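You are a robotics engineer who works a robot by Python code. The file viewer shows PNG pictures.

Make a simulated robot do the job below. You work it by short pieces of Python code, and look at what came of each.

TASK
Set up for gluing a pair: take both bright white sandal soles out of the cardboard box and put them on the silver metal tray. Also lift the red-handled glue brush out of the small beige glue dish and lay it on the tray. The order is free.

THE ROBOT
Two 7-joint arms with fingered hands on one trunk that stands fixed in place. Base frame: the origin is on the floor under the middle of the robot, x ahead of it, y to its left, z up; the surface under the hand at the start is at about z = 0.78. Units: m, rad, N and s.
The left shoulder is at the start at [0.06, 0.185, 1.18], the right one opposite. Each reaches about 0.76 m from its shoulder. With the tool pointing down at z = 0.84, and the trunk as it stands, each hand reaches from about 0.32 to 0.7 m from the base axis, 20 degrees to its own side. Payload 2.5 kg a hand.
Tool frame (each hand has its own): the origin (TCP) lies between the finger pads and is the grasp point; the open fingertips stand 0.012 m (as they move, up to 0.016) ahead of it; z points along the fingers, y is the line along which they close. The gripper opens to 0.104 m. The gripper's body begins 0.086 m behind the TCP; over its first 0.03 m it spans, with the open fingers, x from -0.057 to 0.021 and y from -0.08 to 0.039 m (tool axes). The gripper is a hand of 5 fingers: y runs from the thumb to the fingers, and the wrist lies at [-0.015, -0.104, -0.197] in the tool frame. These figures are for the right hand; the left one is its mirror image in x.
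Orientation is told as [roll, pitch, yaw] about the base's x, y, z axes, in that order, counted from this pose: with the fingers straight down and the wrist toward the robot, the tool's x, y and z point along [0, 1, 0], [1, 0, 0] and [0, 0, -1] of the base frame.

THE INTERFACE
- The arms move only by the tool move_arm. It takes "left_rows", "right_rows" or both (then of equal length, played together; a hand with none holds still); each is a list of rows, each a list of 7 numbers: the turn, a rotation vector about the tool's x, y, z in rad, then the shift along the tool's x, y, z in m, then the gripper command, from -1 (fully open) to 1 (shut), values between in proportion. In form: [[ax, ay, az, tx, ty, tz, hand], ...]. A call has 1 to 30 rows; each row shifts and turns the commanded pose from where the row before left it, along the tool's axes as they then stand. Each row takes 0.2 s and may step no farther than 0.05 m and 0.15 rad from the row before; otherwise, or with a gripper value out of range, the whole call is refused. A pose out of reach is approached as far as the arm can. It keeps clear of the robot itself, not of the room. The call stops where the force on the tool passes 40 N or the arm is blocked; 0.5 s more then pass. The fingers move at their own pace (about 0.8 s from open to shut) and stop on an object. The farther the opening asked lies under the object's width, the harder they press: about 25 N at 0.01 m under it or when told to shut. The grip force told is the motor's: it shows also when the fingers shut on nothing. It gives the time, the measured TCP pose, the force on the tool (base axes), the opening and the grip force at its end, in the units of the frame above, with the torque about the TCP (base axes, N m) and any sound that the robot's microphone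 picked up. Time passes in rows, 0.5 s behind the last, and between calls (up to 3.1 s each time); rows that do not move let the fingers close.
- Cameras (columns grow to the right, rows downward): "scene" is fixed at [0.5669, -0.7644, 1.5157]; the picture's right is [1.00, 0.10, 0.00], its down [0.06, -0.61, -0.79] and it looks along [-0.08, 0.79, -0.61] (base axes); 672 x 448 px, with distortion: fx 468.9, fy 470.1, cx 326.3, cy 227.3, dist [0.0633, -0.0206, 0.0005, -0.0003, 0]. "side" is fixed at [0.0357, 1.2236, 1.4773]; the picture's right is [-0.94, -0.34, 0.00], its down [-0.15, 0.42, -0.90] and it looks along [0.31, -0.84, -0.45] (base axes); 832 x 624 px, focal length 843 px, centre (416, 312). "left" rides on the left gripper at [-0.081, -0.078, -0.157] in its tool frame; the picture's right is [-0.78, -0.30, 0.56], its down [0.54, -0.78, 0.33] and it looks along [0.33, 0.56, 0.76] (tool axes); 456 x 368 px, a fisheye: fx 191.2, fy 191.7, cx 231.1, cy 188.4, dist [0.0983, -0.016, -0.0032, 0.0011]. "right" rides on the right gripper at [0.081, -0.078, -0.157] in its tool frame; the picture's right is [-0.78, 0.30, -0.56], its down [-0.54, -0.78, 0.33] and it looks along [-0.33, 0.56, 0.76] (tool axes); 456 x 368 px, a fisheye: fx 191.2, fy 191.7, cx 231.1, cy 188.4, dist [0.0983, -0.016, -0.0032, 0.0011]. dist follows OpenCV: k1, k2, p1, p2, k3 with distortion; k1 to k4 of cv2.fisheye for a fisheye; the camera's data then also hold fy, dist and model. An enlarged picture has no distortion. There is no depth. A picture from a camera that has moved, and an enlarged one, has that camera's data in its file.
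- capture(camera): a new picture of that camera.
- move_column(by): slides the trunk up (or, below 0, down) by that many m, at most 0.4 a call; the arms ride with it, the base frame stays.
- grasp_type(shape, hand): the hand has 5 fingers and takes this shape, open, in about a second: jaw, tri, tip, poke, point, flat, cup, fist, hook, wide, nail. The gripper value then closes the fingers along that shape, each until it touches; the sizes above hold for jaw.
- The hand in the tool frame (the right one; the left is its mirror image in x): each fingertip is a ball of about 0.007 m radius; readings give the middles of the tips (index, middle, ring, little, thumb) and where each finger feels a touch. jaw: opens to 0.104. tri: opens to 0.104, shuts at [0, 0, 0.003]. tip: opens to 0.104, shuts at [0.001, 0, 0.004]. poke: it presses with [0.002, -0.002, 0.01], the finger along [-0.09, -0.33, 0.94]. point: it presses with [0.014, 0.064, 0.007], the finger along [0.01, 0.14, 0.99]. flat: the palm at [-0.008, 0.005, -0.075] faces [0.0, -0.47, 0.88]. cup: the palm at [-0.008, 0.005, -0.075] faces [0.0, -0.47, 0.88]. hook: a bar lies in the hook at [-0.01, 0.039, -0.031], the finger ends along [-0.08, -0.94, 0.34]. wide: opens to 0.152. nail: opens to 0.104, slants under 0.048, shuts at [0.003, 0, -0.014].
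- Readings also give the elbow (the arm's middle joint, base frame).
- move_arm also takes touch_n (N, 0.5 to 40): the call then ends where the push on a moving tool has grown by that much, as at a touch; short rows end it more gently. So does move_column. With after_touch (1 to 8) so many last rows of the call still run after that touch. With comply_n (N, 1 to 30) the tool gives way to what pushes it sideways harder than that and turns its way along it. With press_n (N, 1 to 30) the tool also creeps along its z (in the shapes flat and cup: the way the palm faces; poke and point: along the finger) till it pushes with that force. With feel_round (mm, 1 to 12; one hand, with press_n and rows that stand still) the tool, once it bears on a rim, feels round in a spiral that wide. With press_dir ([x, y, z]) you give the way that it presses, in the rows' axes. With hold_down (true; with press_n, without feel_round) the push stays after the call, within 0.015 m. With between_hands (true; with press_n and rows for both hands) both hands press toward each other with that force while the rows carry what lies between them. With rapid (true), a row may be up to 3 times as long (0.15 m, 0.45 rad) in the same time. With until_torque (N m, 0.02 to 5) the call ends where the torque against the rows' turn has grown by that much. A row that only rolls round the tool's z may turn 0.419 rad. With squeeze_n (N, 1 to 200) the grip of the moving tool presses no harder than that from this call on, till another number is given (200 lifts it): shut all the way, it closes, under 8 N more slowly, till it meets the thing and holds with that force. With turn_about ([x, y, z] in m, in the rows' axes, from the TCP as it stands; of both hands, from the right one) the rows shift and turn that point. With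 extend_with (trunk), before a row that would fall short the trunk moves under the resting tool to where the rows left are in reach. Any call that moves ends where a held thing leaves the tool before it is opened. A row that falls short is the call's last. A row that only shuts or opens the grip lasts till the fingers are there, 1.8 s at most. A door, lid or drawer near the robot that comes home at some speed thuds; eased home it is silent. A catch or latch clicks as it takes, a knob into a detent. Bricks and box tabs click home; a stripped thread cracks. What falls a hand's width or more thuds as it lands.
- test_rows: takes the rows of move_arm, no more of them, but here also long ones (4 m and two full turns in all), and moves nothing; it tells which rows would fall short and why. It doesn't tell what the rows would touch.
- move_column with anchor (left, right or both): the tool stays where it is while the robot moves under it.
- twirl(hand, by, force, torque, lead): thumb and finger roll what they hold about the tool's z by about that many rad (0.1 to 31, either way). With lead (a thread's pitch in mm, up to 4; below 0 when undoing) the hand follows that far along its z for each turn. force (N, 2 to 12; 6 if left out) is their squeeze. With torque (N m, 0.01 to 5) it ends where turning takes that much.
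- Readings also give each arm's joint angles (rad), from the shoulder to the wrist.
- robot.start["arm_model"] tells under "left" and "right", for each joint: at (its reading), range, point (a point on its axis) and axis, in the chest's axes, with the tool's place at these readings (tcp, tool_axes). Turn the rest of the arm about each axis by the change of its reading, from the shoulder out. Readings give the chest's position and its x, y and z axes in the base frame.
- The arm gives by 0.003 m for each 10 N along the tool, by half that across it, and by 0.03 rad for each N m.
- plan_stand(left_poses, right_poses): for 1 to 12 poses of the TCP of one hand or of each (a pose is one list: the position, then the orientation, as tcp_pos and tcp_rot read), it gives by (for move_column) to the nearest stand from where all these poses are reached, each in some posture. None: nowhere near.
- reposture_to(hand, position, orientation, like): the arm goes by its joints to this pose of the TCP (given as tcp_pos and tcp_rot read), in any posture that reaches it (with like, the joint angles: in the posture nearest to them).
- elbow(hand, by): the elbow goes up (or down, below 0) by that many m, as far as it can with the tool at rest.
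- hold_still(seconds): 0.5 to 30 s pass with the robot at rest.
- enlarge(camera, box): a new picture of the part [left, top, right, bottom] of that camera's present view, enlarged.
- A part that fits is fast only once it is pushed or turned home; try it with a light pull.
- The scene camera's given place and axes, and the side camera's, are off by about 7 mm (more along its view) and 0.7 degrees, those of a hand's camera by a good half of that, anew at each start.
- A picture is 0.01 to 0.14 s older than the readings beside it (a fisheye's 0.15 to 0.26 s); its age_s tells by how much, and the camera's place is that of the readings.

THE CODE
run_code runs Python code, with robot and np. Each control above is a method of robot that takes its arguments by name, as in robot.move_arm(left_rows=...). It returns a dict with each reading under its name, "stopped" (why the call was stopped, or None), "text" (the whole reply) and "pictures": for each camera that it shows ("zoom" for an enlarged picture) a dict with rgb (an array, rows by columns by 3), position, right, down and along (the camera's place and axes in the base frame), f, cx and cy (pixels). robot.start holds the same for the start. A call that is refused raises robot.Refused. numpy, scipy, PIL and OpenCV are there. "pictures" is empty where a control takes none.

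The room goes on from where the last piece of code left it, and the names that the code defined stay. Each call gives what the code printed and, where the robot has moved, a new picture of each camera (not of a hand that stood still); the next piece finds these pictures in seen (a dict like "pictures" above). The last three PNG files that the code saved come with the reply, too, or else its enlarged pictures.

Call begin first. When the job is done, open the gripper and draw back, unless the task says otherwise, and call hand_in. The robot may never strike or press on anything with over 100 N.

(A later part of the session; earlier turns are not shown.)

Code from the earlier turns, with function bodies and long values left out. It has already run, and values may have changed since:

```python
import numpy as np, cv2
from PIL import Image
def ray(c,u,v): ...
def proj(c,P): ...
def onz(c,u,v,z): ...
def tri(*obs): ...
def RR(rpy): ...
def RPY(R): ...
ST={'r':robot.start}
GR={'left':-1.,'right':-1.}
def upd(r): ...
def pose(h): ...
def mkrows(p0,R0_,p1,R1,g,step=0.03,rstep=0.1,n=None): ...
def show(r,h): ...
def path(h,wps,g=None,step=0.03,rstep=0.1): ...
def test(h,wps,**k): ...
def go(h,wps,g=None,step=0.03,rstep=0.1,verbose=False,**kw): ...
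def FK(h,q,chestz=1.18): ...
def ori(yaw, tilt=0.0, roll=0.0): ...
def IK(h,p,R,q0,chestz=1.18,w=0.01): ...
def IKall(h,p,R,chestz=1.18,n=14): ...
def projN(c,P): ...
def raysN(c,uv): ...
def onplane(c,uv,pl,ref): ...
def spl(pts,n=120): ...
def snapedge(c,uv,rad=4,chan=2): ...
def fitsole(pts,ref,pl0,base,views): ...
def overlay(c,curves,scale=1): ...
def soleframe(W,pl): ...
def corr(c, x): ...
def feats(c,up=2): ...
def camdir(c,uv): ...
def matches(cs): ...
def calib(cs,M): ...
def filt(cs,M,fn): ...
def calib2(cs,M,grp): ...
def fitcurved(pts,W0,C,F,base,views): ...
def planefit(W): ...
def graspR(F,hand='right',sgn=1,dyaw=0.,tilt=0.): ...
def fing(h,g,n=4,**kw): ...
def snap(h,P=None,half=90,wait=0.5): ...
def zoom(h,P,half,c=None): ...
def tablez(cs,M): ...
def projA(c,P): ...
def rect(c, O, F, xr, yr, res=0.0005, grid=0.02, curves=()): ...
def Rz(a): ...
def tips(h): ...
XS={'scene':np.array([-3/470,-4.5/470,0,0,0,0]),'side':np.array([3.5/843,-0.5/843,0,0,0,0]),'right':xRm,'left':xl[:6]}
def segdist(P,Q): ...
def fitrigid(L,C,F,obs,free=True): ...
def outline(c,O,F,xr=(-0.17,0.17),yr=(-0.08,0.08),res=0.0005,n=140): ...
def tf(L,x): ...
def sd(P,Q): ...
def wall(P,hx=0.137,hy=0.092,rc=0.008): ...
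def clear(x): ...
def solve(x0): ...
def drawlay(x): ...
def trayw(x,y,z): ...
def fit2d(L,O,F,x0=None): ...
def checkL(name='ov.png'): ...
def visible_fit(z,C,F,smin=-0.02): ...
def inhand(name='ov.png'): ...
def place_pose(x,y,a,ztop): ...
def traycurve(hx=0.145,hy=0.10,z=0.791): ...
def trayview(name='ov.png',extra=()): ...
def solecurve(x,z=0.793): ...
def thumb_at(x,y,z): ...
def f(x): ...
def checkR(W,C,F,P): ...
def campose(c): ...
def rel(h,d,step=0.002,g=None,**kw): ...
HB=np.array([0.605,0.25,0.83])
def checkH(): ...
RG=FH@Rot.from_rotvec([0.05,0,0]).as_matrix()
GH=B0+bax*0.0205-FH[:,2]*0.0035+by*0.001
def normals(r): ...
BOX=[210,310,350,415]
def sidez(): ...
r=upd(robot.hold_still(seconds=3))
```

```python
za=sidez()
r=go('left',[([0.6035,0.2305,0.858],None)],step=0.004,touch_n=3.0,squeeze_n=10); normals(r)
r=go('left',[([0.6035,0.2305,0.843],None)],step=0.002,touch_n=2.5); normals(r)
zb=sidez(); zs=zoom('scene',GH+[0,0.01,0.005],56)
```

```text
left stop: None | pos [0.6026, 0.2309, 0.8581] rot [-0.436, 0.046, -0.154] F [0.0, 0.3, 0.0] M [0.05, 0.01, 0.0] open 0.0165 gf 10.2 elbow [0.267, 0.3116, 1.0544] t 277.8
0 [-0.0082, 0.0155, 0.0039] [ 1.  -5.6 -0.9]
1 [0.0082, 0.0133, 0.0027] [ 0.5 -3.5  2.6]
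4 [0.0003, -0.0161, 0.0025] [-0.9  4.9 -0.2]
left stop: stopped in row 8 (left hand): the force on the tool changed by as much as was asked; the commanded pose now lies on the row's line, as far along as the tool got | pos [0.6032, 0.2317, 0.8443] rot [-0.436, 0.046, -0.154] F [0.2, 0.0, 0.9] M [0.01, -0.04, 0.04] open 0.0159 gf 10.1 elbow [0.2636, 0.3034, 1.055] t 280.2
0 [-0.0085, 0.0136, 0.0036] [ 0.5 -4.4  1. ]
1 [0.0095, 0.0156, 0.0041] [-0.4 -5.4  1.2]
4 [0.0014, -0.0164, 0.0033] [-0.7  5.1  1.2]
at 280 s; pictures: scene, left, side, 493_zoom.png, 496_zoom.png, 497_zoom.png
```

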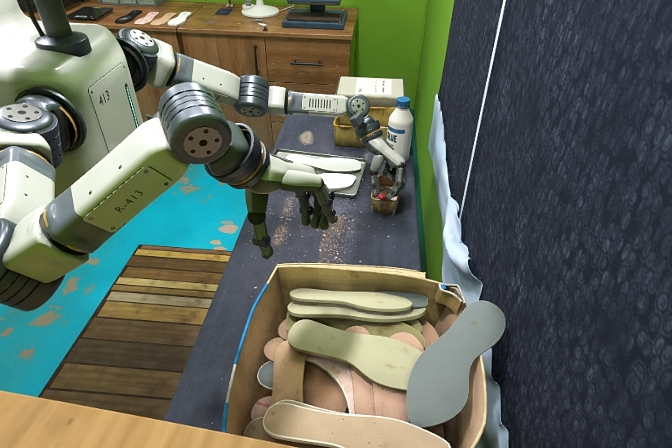

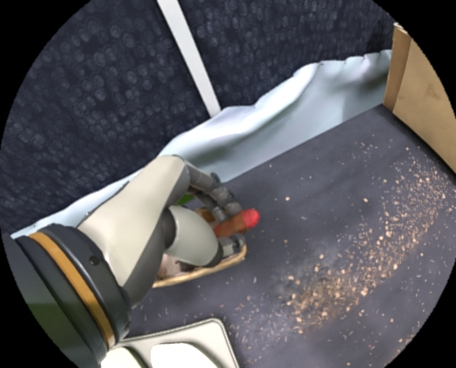

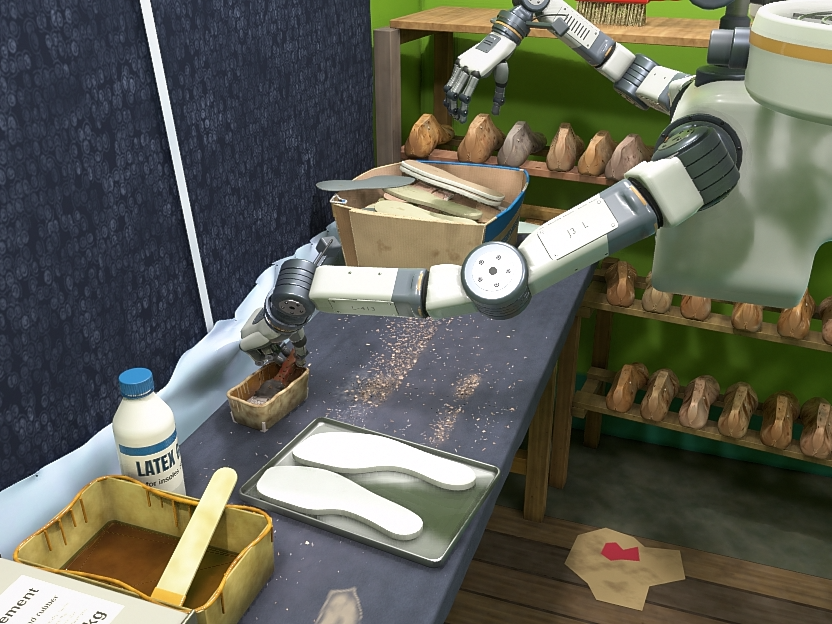

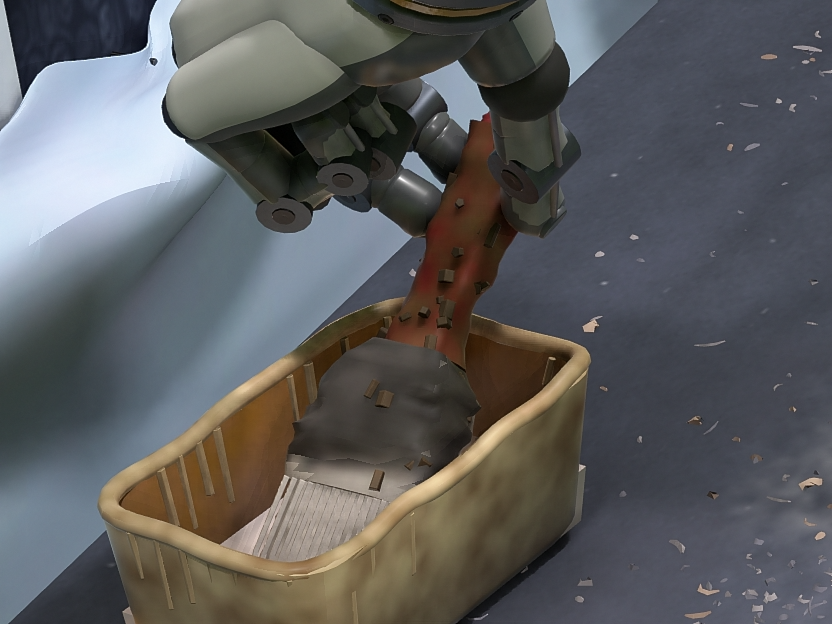

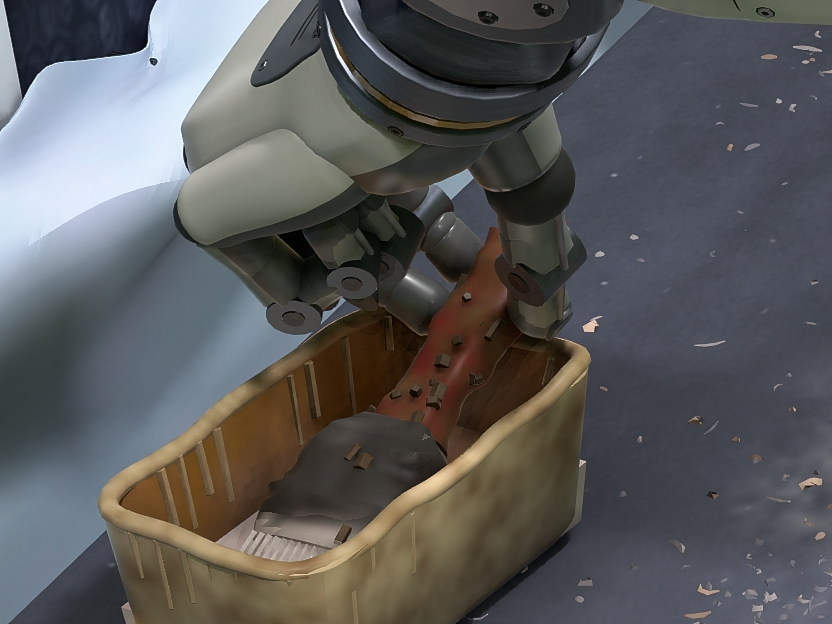

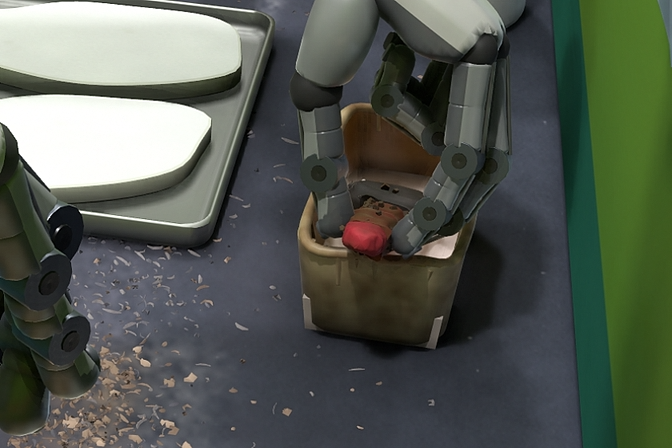

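```python
r=rel('left',[0.003,-0.001,0.0005],0.001)
r=upd(robot.move_arm(left_rows=[[0,0,0,0,0,0,g] for g in (0.7,0.62,0.55,0.47,0.47)])); GR['left']=0.47; print(r['left_opening'],r.get('left_touch'))
r=rel('left',-RG[:,2]*0.03,0.005)
VH=[]
for w in [([0.60,0.29,0.90],ori(-0.1,-0.3)),([0.60,0.27,0.89],ori(0.25,-0.1))]:
    r=go('left',[w],step=0.02); VH.append(snap('left',[0.605,0.255,0.83],45))
ZsH=zoom('scene',HB+[0.01,0.02,0],56); ZdH=sidez()
H=[corr(v[1],XS['left']) for v in VH]
O=np.array([0.606,0.25,0.828]); Fd=Rz(np.pi/2-0.13)
Image.fromarray(np.vstack([rect(c,O,Fd,(-0.06,0.10),(-0.05,0.05),res=0.0002,grid=0.01) for c in H])).save('ov.png');Image.fromarray(ZsH['rgb']).save('ov2.png');Image.fromarray(ZdH['rgb']).save('ov3.png')
```

```text
left stop: None | pos [0.6077, 0.2307, 0.8459] rot [-0.436, 0.046, -0.154] F [0.3, 0.6, -0.5] M [0.01, -0.02, 0.0] open 0.0159 gf 10.1 elbow [0.27, 0.3021, 1.0571] t 281.4
0.0269 None
left stop: None | pos [0.61, 0.2429, 0.8725] rot [-0.437, 0.046, -0.155] F [0.5, -0.3, -0.7] M [-0.02, -0.01, 0.02] open 0.0269 gf 0.0 elbow [0.2767, 0.3082, 1.0705] t 285.0
left stop: None | pos [0.6006, 0.2888, 0.8987] rot [-0.304, 0.005, -0.102] F [-0.6, -0.3, -0.1] M [0.02, 0.01, 0.01] open 0.0269 gf 0.1 elbow [0.2463, 0.345, 1.0646] t 286.1
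left stop: None | pos [0.6002, 0.271, 0.891] rot [-0.097, -0.002, 0.251] F [0.0, 0.2, -0.2] M [0.0, 0.03, 0.02] open 0.0269 gf 0.1 elbow [0.2406, 0.3418, 1.0543] t 288.1
at 289 s; pictures: scene, left, side, ov.png, ov2.png, ov3.png
```

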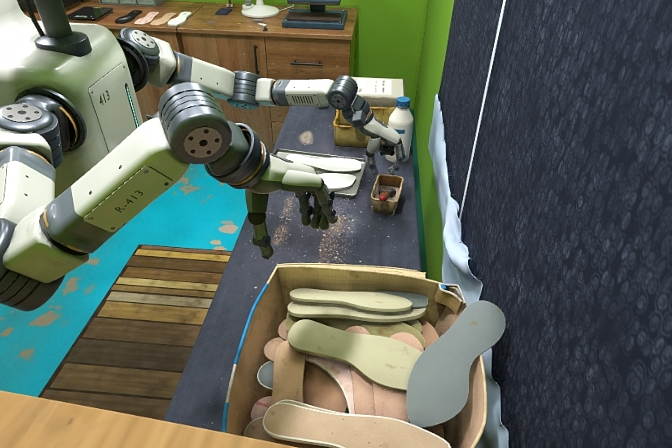

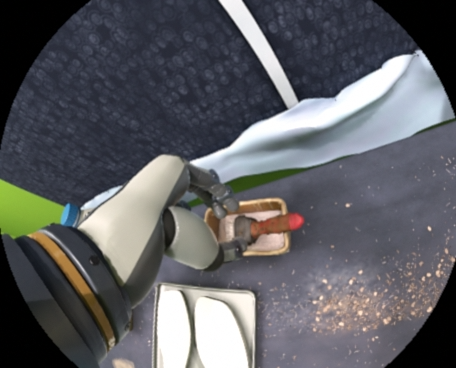

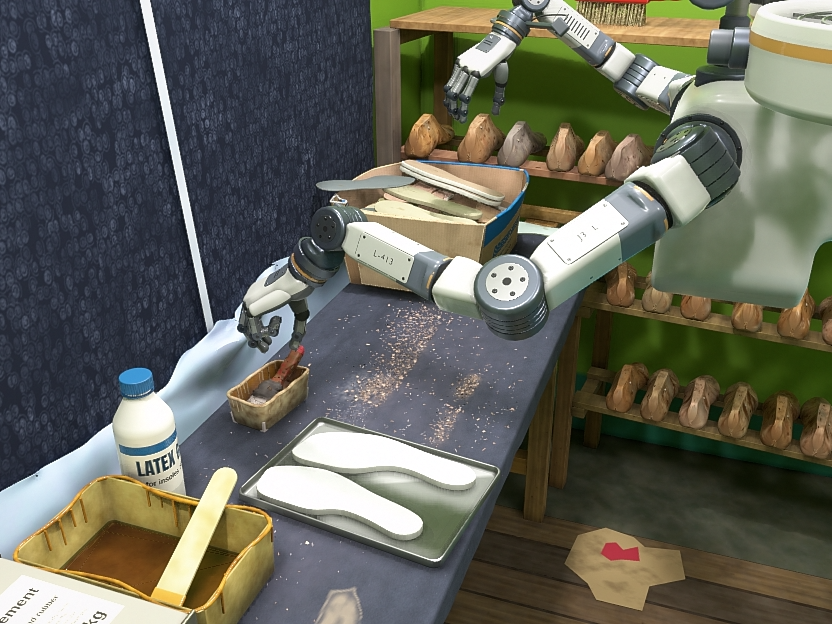

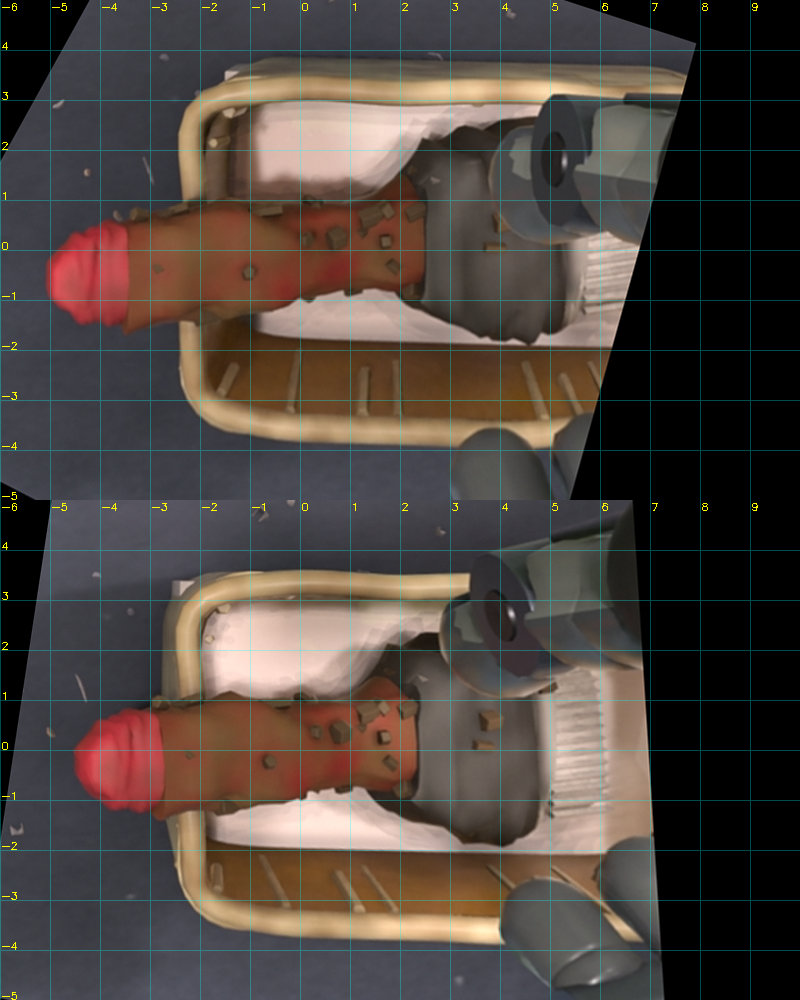

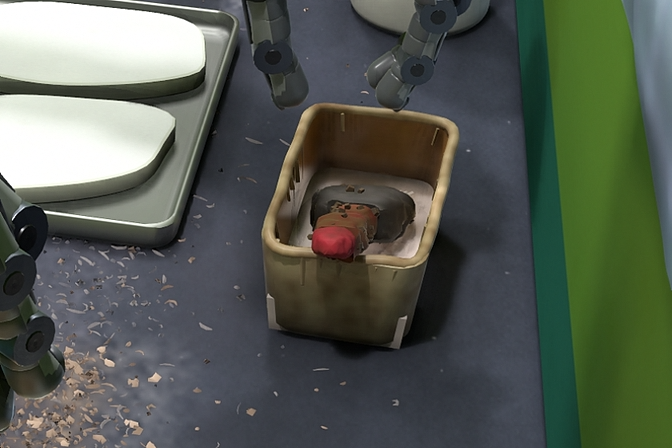

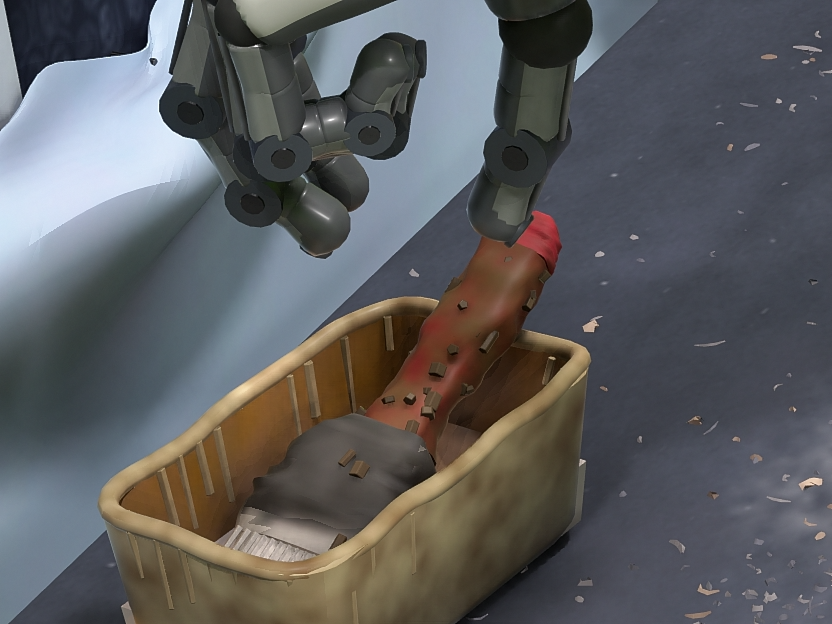

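```python
sl=0.45; yw=0.125
bax=np.array([np.sin(yw)*np.cos(sl),np.cos(yw)*np.cos(sl),-np.sin(sl)])
by=np.cross(bax,[0,0,1]); by/=np.linalg.norm(by); FH=np.c_[bax,by,np.cross(bax,by)]; RG=FH.copy()
N0=O+Fd@[0.004,0.0,0]; N0[2]=0.827
B0=N0-bax*0.046; print(B0,N0)
GH=N0-FH[:,2]*0.0035
AX=np.array([B0+bax*t for t in np.arange(-0.006,0.13,0.004)])
r=go('left',[(GH-RG[:,2]*0.055,RG)],g=0.5,step=0.015,rstep=0.08)
r=go('left',[(GH-RG[:,2]*0.02,RG)],step=0.008); print(r['left_opening'],r['left_fingertips'])
cs=checkH()
```

```text
[0.6014 0.2129 0.847 ] [0.6065 0.254  0.827 ]
left stop: None | pos [0.6076, 0.2779, 0.8794] rot [-0.452, -0.004, -0.124] F [-0.1, 0.3, 0.1] M [-0.01, -0.01, 0.01] open 0.026 gf 0.1 elbow [0.2638, 0.3243, 1.0695] t 290.4
left stop: None | pos [0.6079, 0.2655, 0.8496] rot [-0.45, -0.002, -0.122] F [0.3, -0.8, -0.6] M [-0.02, 0.02, 0.02] open 0.026 gf 0.1 elbow [0.269, 0.3108, 1.0607] t 291.7
0.026 [[-0.0081, 0.0204, 0.0042], [0.0087, 0.02, 0.0038], [0.0249, -0.0074, -0.0547], [0.0368, -0.0081, -0.0617], [0.0002, -0.0213, 0.0031]]
[[ 0.0384  0.0205 -0.0213]
 [ 0.0552  0.02   -0.0217]
 [ 0.0467 -0.0212 -0.0223]]
at 292 s; pictures: scene, left, side, ov.png, ov2.png, ov3.png
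```

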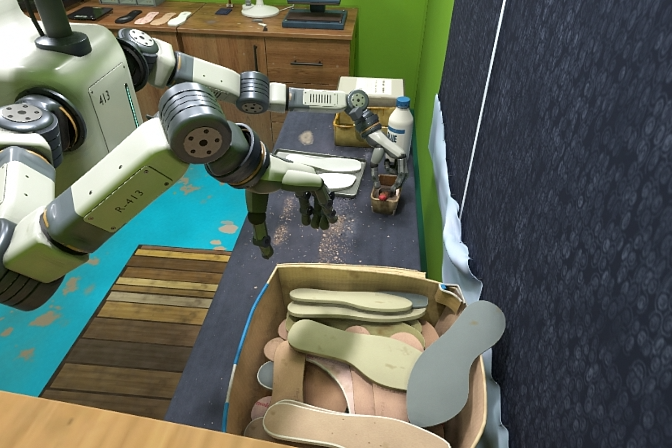

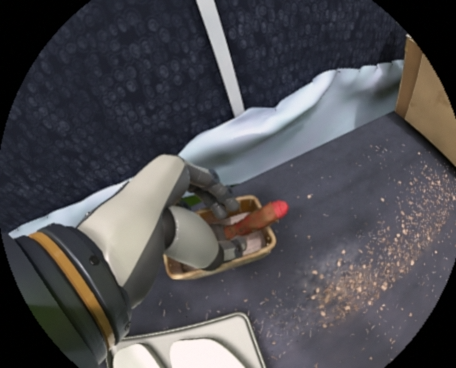

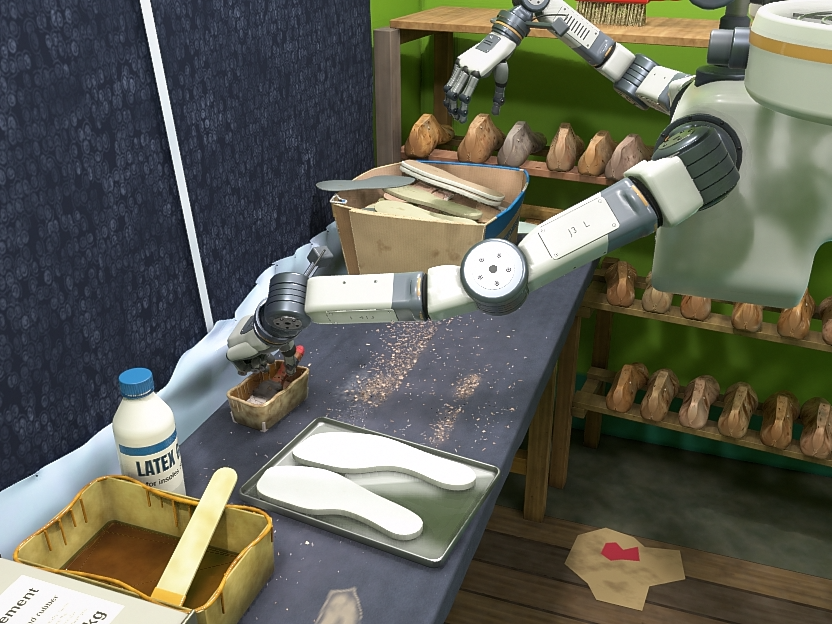

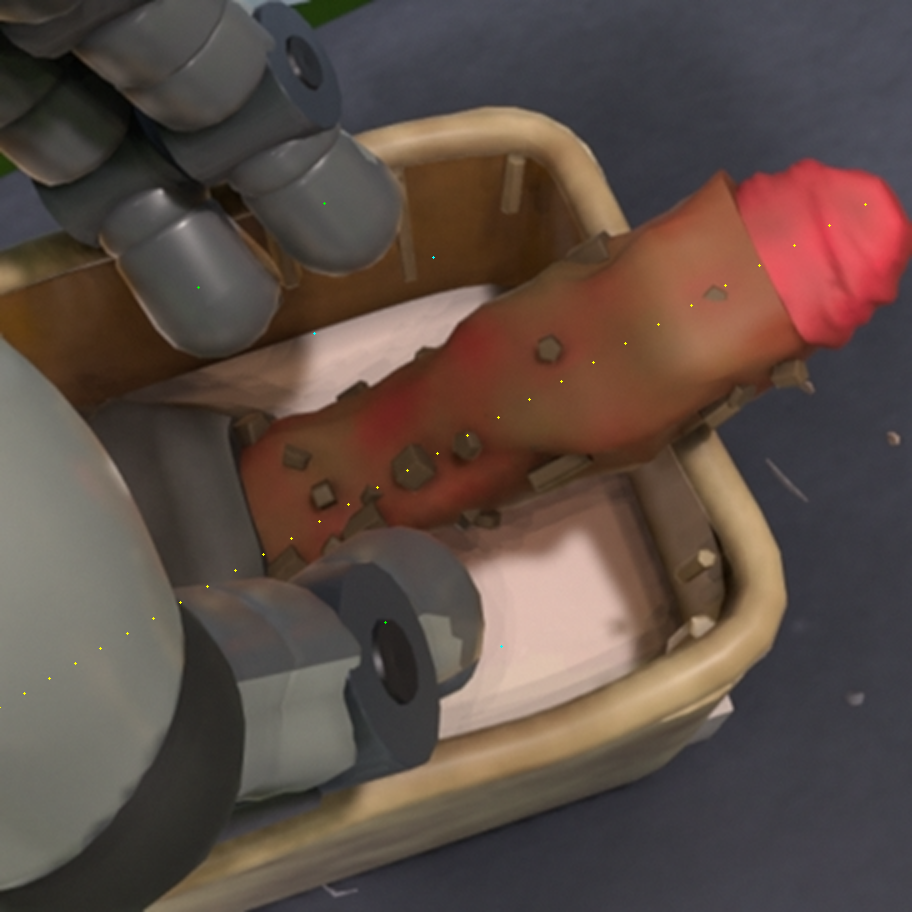

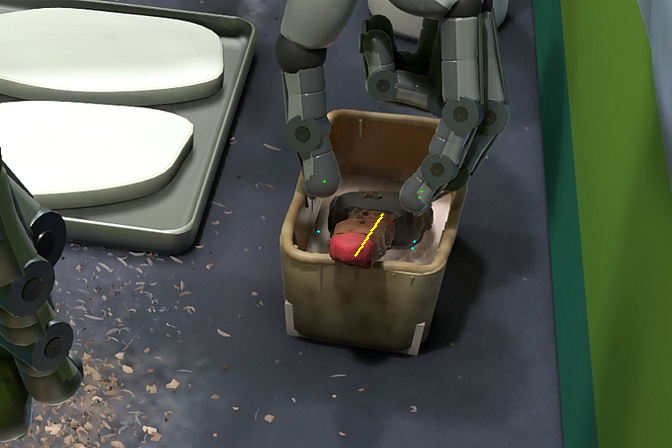

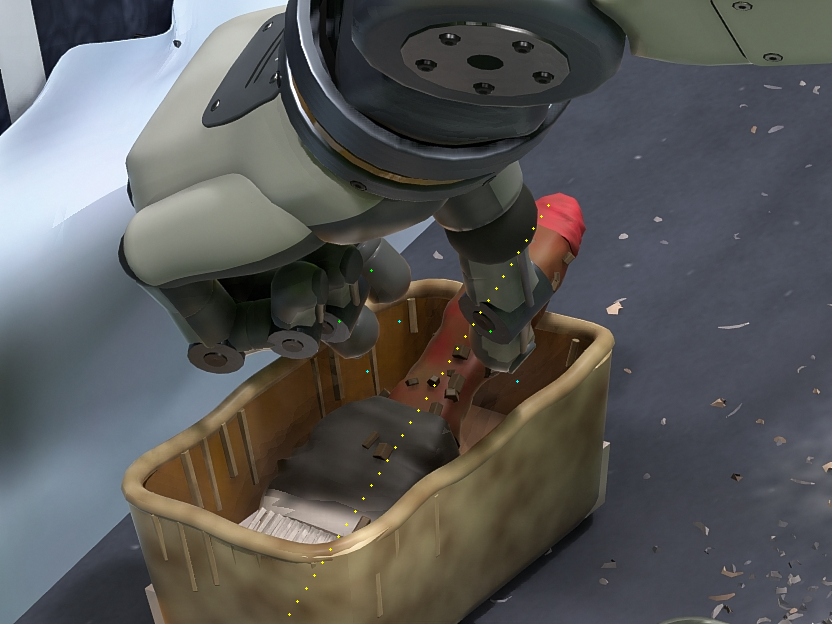

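```python
r=rel('left',RG[:,2]*0.011+RG[:,1]*0.0005,0.003,touch_n=2.2); print(r.get('left_touch'))
for i in range(10):
    d=((tips('left')[[0,1,4]]-B0)@FH)[:,2]
    if r.get('left_touch') or d.mean()>0.0015: break
    r=rel('left',RG[:,2]*0.002,0.002,touch_n=2.0); print(d,r.get('left_touch'))
print(r['left_fingertips'])
cs=checkH()
```

```text
left stop: None | pos [0.6087, 0.2605, 0.8367] rot [-0.45, -0.002, -0.122] F [-0.1, 0.2, -0.1] M [0.01, -0.02, 0.0] open 0.026 gf 0.0 elbow [0.2724, 0.3031, 1.0599] t 293.4
None
left stop: None | pos [0.6088, 0.2606, 0.8345] rot [-0.45, -0.002, -0.122] F [0.2, 0.5, -0.4] M [0.01, 0.01, 0.02] open 0.0259 gf 0.0 elbow [0.2698, 0.3062, 1.058] t 294.1
[-0.0075 -0.0079 -0.0085] [None, [0.0118, 0.0347, 0.0008], None, None, None]
[[-0.0081, 0.0204, 0.0042], [0.0087, 0.02, 0.0038], [0.0249, -0.0074, -0.0547], [0.0368, -0.0081, -0.0617], [0.0002, -0.0213, 0.0031]]
[[ 0.0408  0.0221 -0.0056]
 [ 0.0576  0.0216 -0.006 ]
 [ 0.049  -0.0196 -0.0065]]
at 295 s; pictures: scene, left, side, ov.png, ov2.png, ov3.png
```

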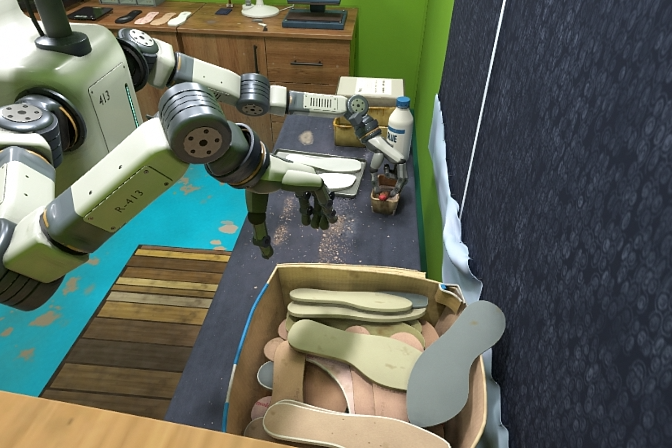

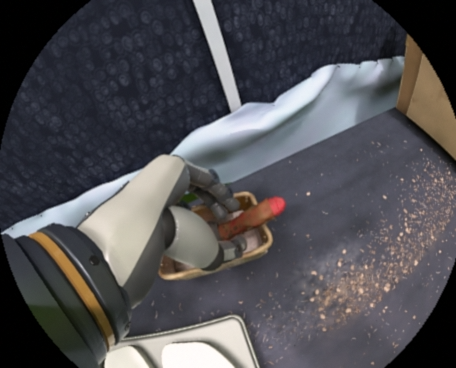

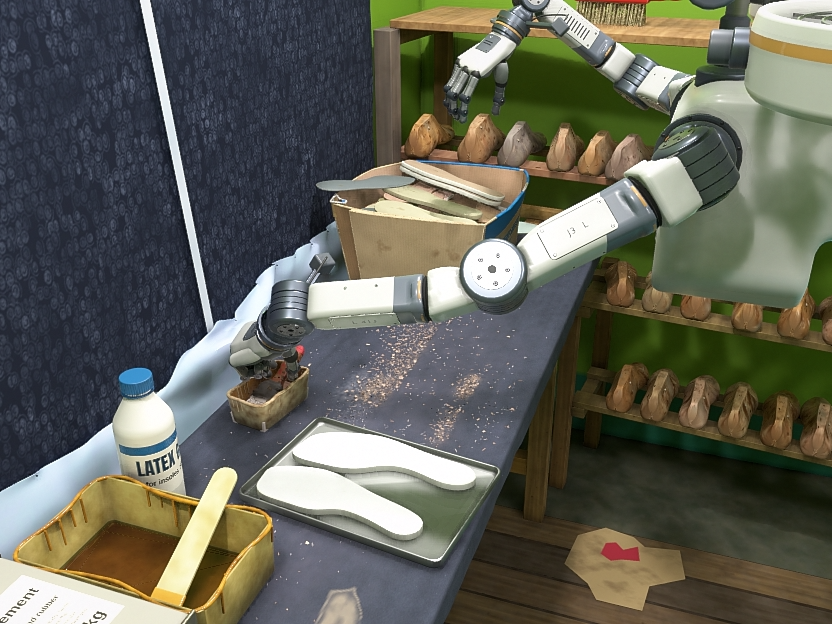

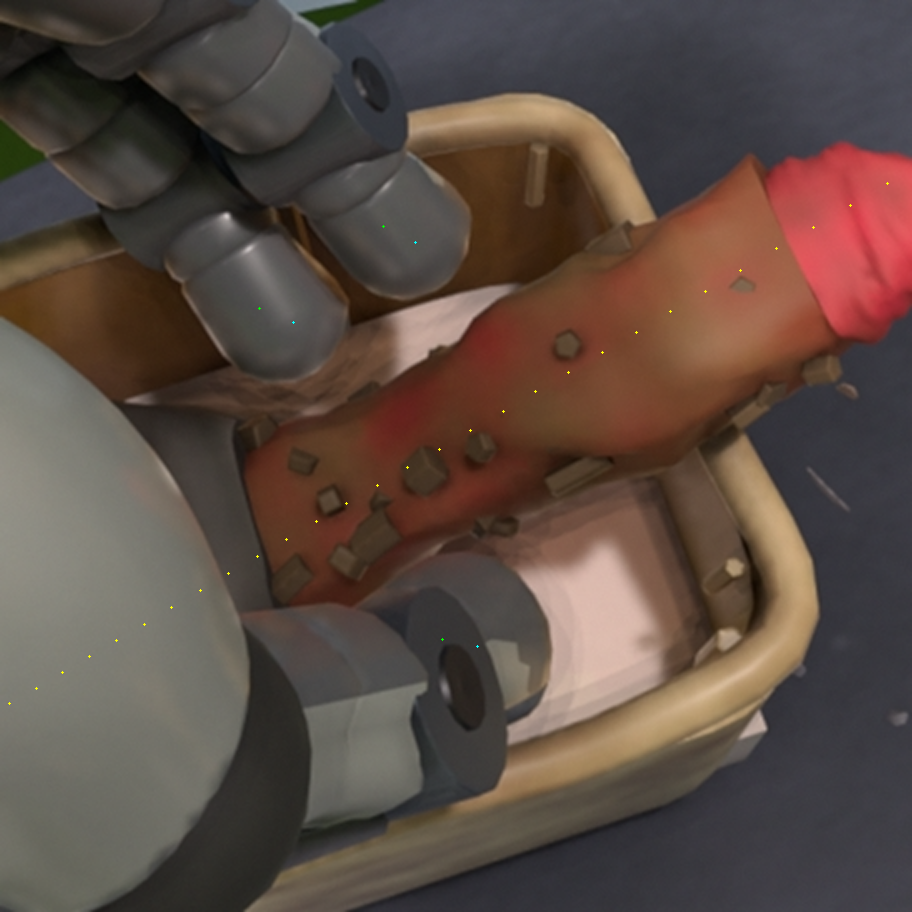

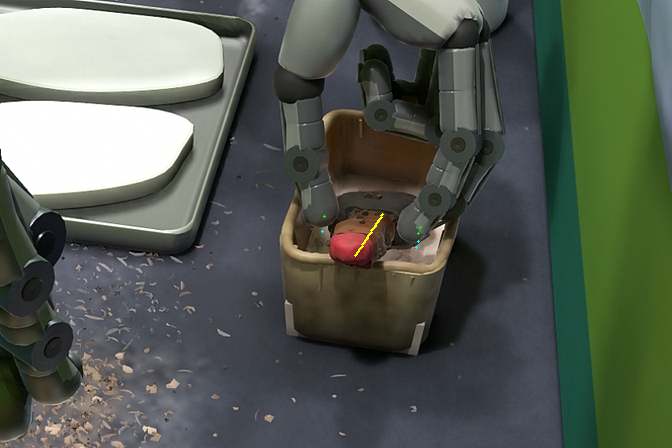

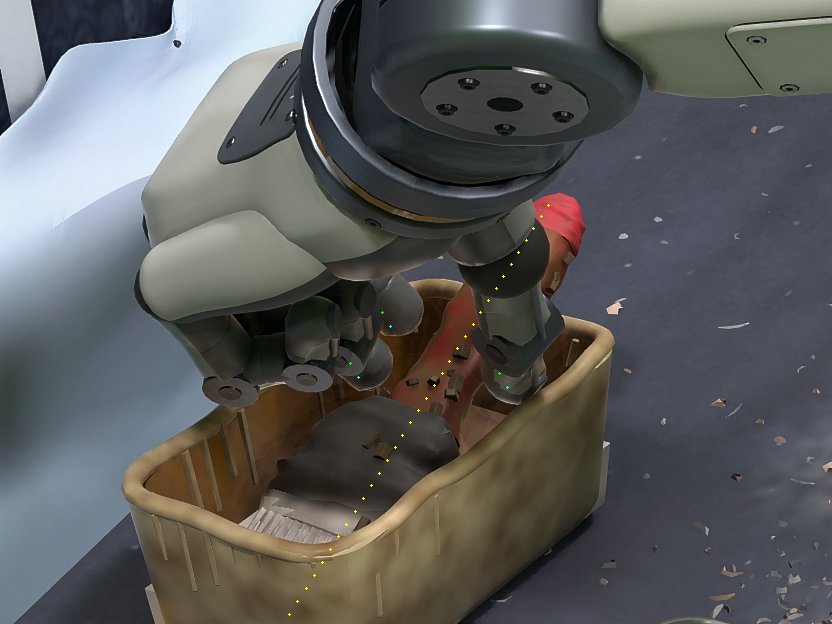

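```python
GR['left']=0.575
r=upd(robot.move_arm(left_rows=[[-0.04,0,0,0,-0.0015,0,0.575]]*2+[[0,0,0,0,0,0,0.575]])); show(r,'left'); print(r['left_fingertips'],r.get('left_touch'))
for i in range(8):
    d=((tips('left')[[0,1,4]]-B0)@FH); t=r.get('left_touch') or [None]*5
    outer=[k for k in range(5) if t[k] and (k in(2,3) or abs(t[k][1])>0.021)]
    print(d[:,2],d[:,1],t,r['left_force'])
    if outer or d[:,2].mean()>0.0015: break
    r=rel('left',FH[:,2]*0.0015,0.002,touch_n=2.0)
cs=checkH()
```

```text
left stop: None | pos [0.6057, 0.2597, 0.8355] rot [-0.451, -0.068, -0.09] F [-0.1, -0.4, -0.6] M [-0.02, 0.0, -0.01] open 0.0228 gf 0.1 elbow [0.2465, 0.3196, 1.0371] t 295.6
[[-0.008, 0.0181, 0.0043], [0.0089, 0.0195, 0.0037], [0.0249, -0.0074, -0.0547], [0.0364, -0.0081, -0.0621], [-0.0004, -0.0201, 0.0024]] None
[-0.0072 -0.0079 -0.0062] [ 0.0169  0.0182 -0.0214] [None, None, None, None, None] [-0.1, -0.4, -0.6]
left stop: None | pos [0.6061, 0.2599, 0.835] rot [-0.451, -0.067, -0.091] F [0.0, 1.4, 0.7] M [0.04, -0.02, -0.02] open 0.0225 gf 0.0 elbow [0.2471, 0.3174, 1.0375] t 296.1
[-0.0068 -0.0075 -0.006 ] [ 0.0172  0.0186 -0.0192] [None, None, None, None, None] [0.0, 1.4, 0.7]
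left stop: None | pos [0.6062, 0.2585, 0.8335] rot [-0.45, -0.068, -0.089] F [0.3, 0.0, 0.4] M [-0.01, 0.03, -0.03] open 0.0225 gf 0.1 elbow [0.2471, 0.3174, 1.0375] t 296.7
[-0.0049 -0.0056 -0.004 ] [ 0.0175  0.0188 -0.0189] [None, None, None, None, None] [0.3, 0.0, 0.4]
left stop: None | pos [0.6058, 0.2581, 0.8331] rot [-0.45, -0.068, -0.089] F [-0.3, 0.6, 0.0] M [-0.01, 0.0, -0.03] open 0.0225 gf 0.1 elbow [0.2468, 0.3163, 1.0378] t 297.3
[-0.0043 -0.0051 -0.0034] [ 0.0172  0.0185 -0.0193] [None, None, None, None, None] [-0.3, 0.6, 0.0]
left stop: None | pos [0.6053, 0.2581, 0.8318] rot [-0.45, -0.068, -0.089] F [0.3, 1.0, 0.8] M [-0.02, 0.0, 0.0] open 0.0222 gf 0.1 elbow [0.2477, 0.3161, 1.0358] t 297.9
[-0.0031 -0.0035 -0.0022] [ 0.0167  0.0165 -0.0198] [None, None, None, None, [0.0008, -0.026, -0.0003]] [0.3, 1.0, 0.8]
[[ 0.0395  0.0165 -0.003 ]
 [ 0.0565  0.0163 -0.0034]
 [ 0.0477 -0.02   -0.0021]]
at 298 s; pictures: scene, left, side, ov.png, ov2.png, ov3.png
```

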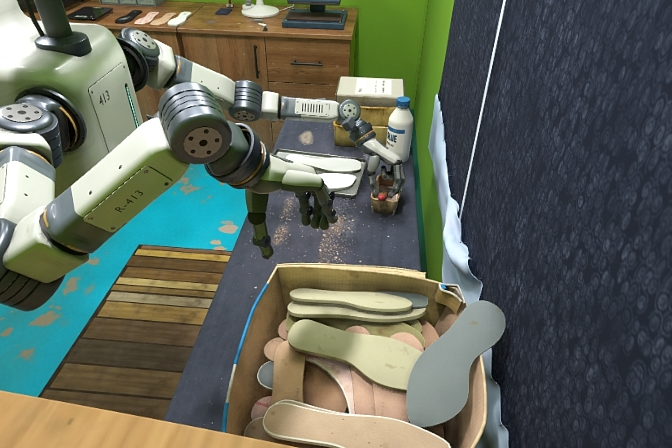

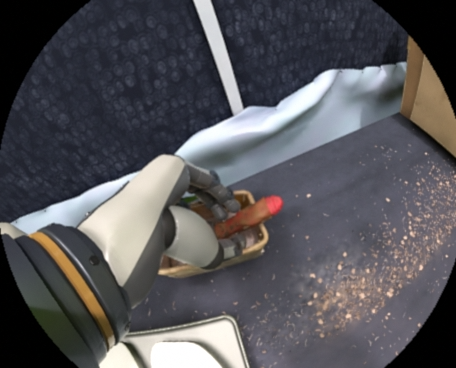

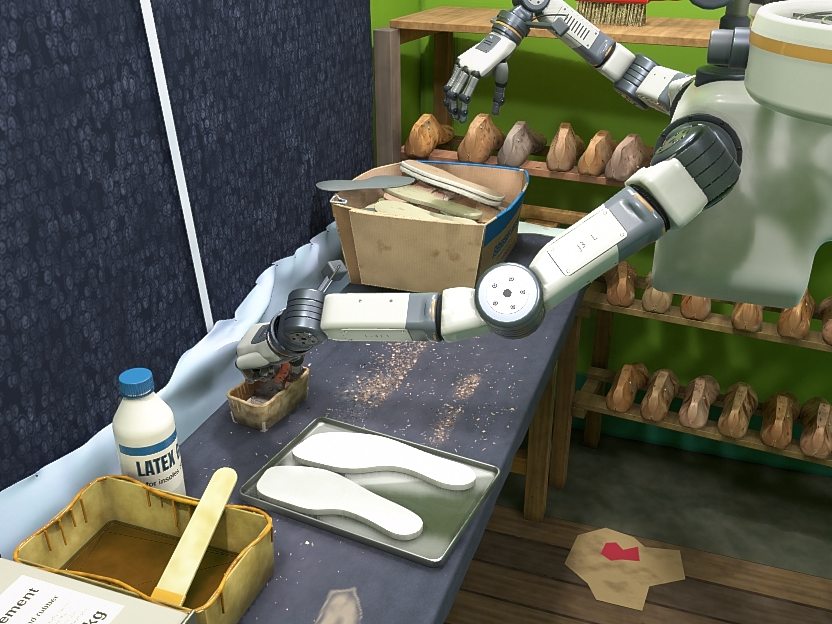

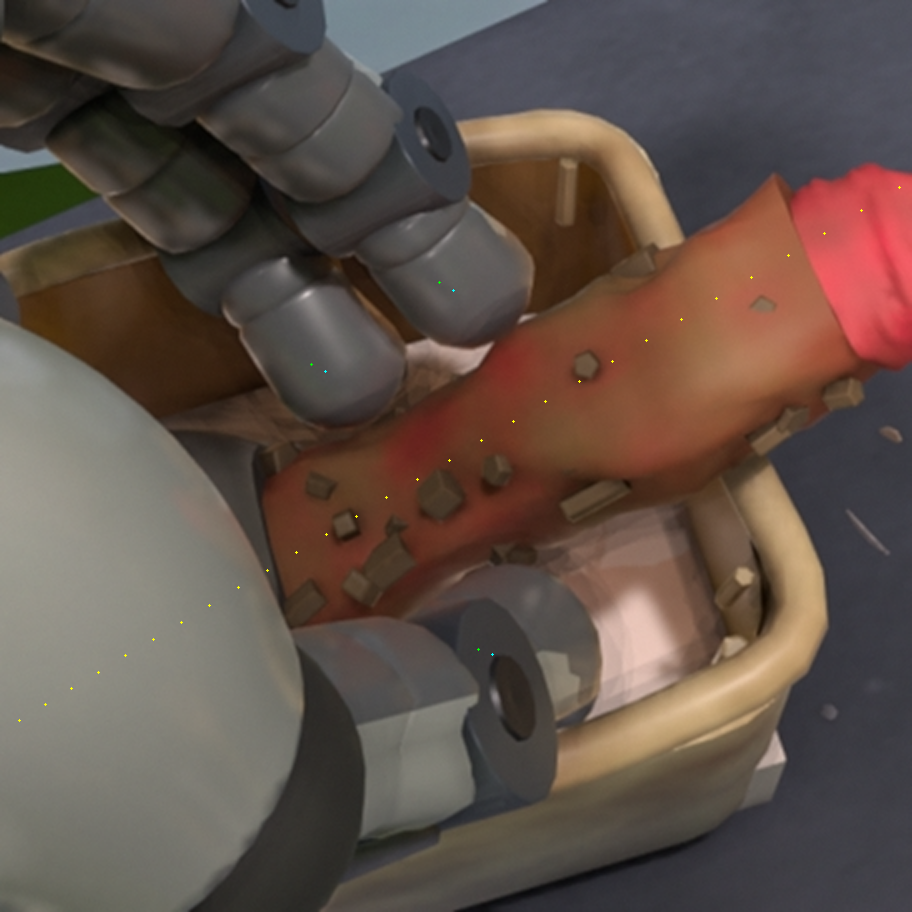

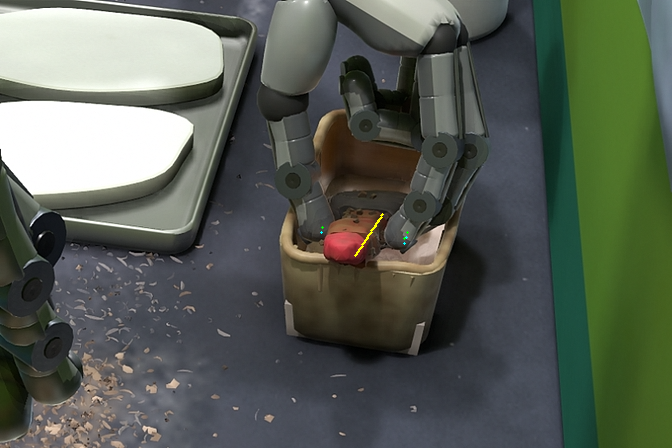

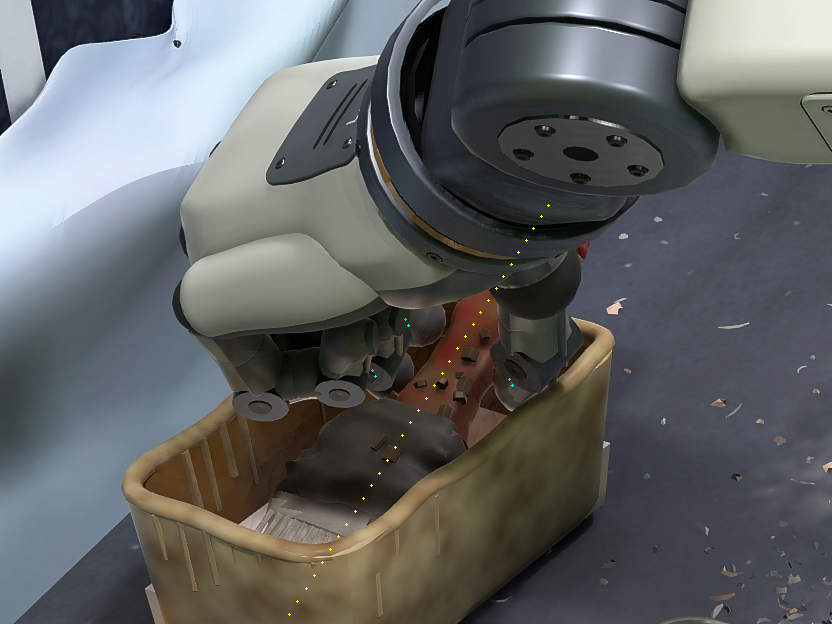

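```python
GR['left']=0.64
r=upd(robot.move_arm(left_rows=[[0,0,0,0,0.0005,0,0.64]]*2+[[0,0,0,0,0,0,0.64]])); show(r,'left'); print(r['left_fingertips'],r.get('left_touch'))
for i in range(6):
    d=((tips('left')[[0,1,4]]-B0)@FH); t=r.get('left_touch') or [None]*5
    outer=[k for k in range(5) if t[k] and (k in(2,3) or abs(t[k][1])>0.02)]
    print(d[:,2],d[:,1],t,r['left_force'])
    if outer or d[:,2].mean()>0.0012: break
    r=rel('left',FH[:,2]*0.0015,0.002,touch_n=2.0)
cs=checkH()
```

```text
left stop: None | pos [0.6059, 0.2584, 0.8322] rot [-0.451, -0.068, -0.088] F [-0.6, -0.8, 1.8] M [-0.02, 0.01, 0.02] open 0.0191 gf 1.8 elbow [0.2469, 0.3142, 1.0352] t 299.7
[[-0.0087, 0.0161, 0.0033], [0.0078, 0.0167, 0.0031], [0.0248, -0.0061, -0.0613], [0.0369, -0.0072, -0.0673], [0.0005, -0.0174, 0.0028]] [[-0.0089, 0.0115, 0.0059], [0.0077, 0.0104, 0.0042], None, None, [-0.0004, -0.0117, 0.0053]]
[-0.0045 -0.0048 -0.0024] [ 0.0152  0.0157 -0.0183] [[-0.0089, 0.0115, 0.0059], [0.0077, 0.0104, 0.0042], None, None, [-0.0004, -0.0117, 0.0053]] [-0.6, -0.8, 1.8]
left stop: stopped in row 1 (left hand): the force on the tool changed by as much as was asked; the commanded pose now lies on the row's line, as far along as the tool got | pos [0.606, 0.2582, 0.832] rot [-0.451, -0.068, -0.088] F [-0.6, 0.4, 0.4] M [0.03, -0.01, 0.02] open 0.0208 gf 3.7 elbow [0.2469, 0.3142, 1.0352] t 300.8
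[-0.0033 -0.0045 -0.0022] [ 0.0159  0.0158 -0.0182] [[-0.0077, 0.0114, 0.0051], [0.008, 0.0106, 0.0041], None, None, [0.0002, -0.0107, 0.0035]] [-0.6, 0.4, 0.4]
left stop: stopped in row 1 (left hand): the force on the tool changed by as much as was asked; the commanded pose now lies on the row's line, as far along as the tool got | pos [0.606, 0.2583, 0.8325] rot [-0.45, -0.068, -0.09] F [-0.3, -0.1, 2.1] M [0.03, -0.03, 0.02] open 0.0195 gf 2.2 elbow [0.2469, 0.3142, 1.0352] t 301.9
[-0.0042 -0.0047 -0.0027] [ 0.0163  0.0165 -0.0182] [[-0.0087, 0.0106, 0.0066], [0.0093, 0.0106, 0.0037], None, None, [-0.0004, -0.0108, 0.0052]] [-0.3, -0.1, 2.1]
left stop: stopped in row 1 (left hand): the force on the tool changed by as much as was asked; the commanded pose now lies on the row's line, as far along as the tool got | pos [0.6058, 0.2585, 0.8322] rot [-0.45, -0.067, -0.087] F [0.7, -0.6, 0.8] M [-0.02, -0.01, 0.0] open 0.0211 gf 3.5 elbow [0.2469, 0.3142, 1.0352] t 302.9
[-0.0036 -0.0046 -0.0025] [ 0.0145  0.0163 -0.0184] [[-0.0077, 0.0109, 0.005], [0.0095, 0.0107, 0.0035], None, None, [0.0001, -0.0113, 0.0035]] [0.7, -0.6, 0.8]
left stop: None | pos [0.606, 0.2582, 0.8319] rot [-0.45, -0.067, -0.087] F [-1.3, 1.0, 2.5] M [-0.01, 0.0, 0.0] open 0.0209 gf 5.6 elbow [0.2469, 0.3142, 1.0352] t 303.6
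[-0.004  -0.0042 -0.0021] [ 0.0149  0.0165 -0.0182] [[-0.0087, 0.011, 0.005], [0.009, 0.0114, 0.0045], None, None, [0.0005, -0.0116, 0.004]] [-1.3, 1.0, 2.5]
left stop: None | pos [0.6062, 0.258, 0.8317] rot [-0.45, -0.069, -0.089] F [0.0, 1.5, 3.4] M [0.02, -0.06, -0.01] open 0.0209 gf 5.5 elbow [0.2469, 0.3142, 1.0352] t 304.0
[-0.0038 -0.0029 -0.0018] [ 0.0151  0.0151 -0.0179] [[-0.0084, 0.0113, 0.0056], [0.0088, 0.0105, 0.0044], None, None, [-0.0002, -0.0113, 0.0042]] [0.0, 1.5, 3.4]
left stop: stopped in row 1 (left hand): the force on the tool changed by as much as was asked; the commanded pose now lies on the row's line, as far along as the tool got | pos [0.6062, 0.2581, 0.8319] rot [-0.451, -0.069, -0.089] F [-0.8, 0.9, 1.6] M [-0.01, -0.01, 0.0] open 0.0206 gf 6.0 elbow [0.2462, 0.3137, 1.0369] t 304.9
[[ 0.0381  0.0151 -0.0041]
 [ 0.0565  0.0163 -0.0037]
 [ 0.0479 -0.018  -0.0021]]
at 305 s; pictures: scene, side, ov.png, ov2.png, ov3.png
```

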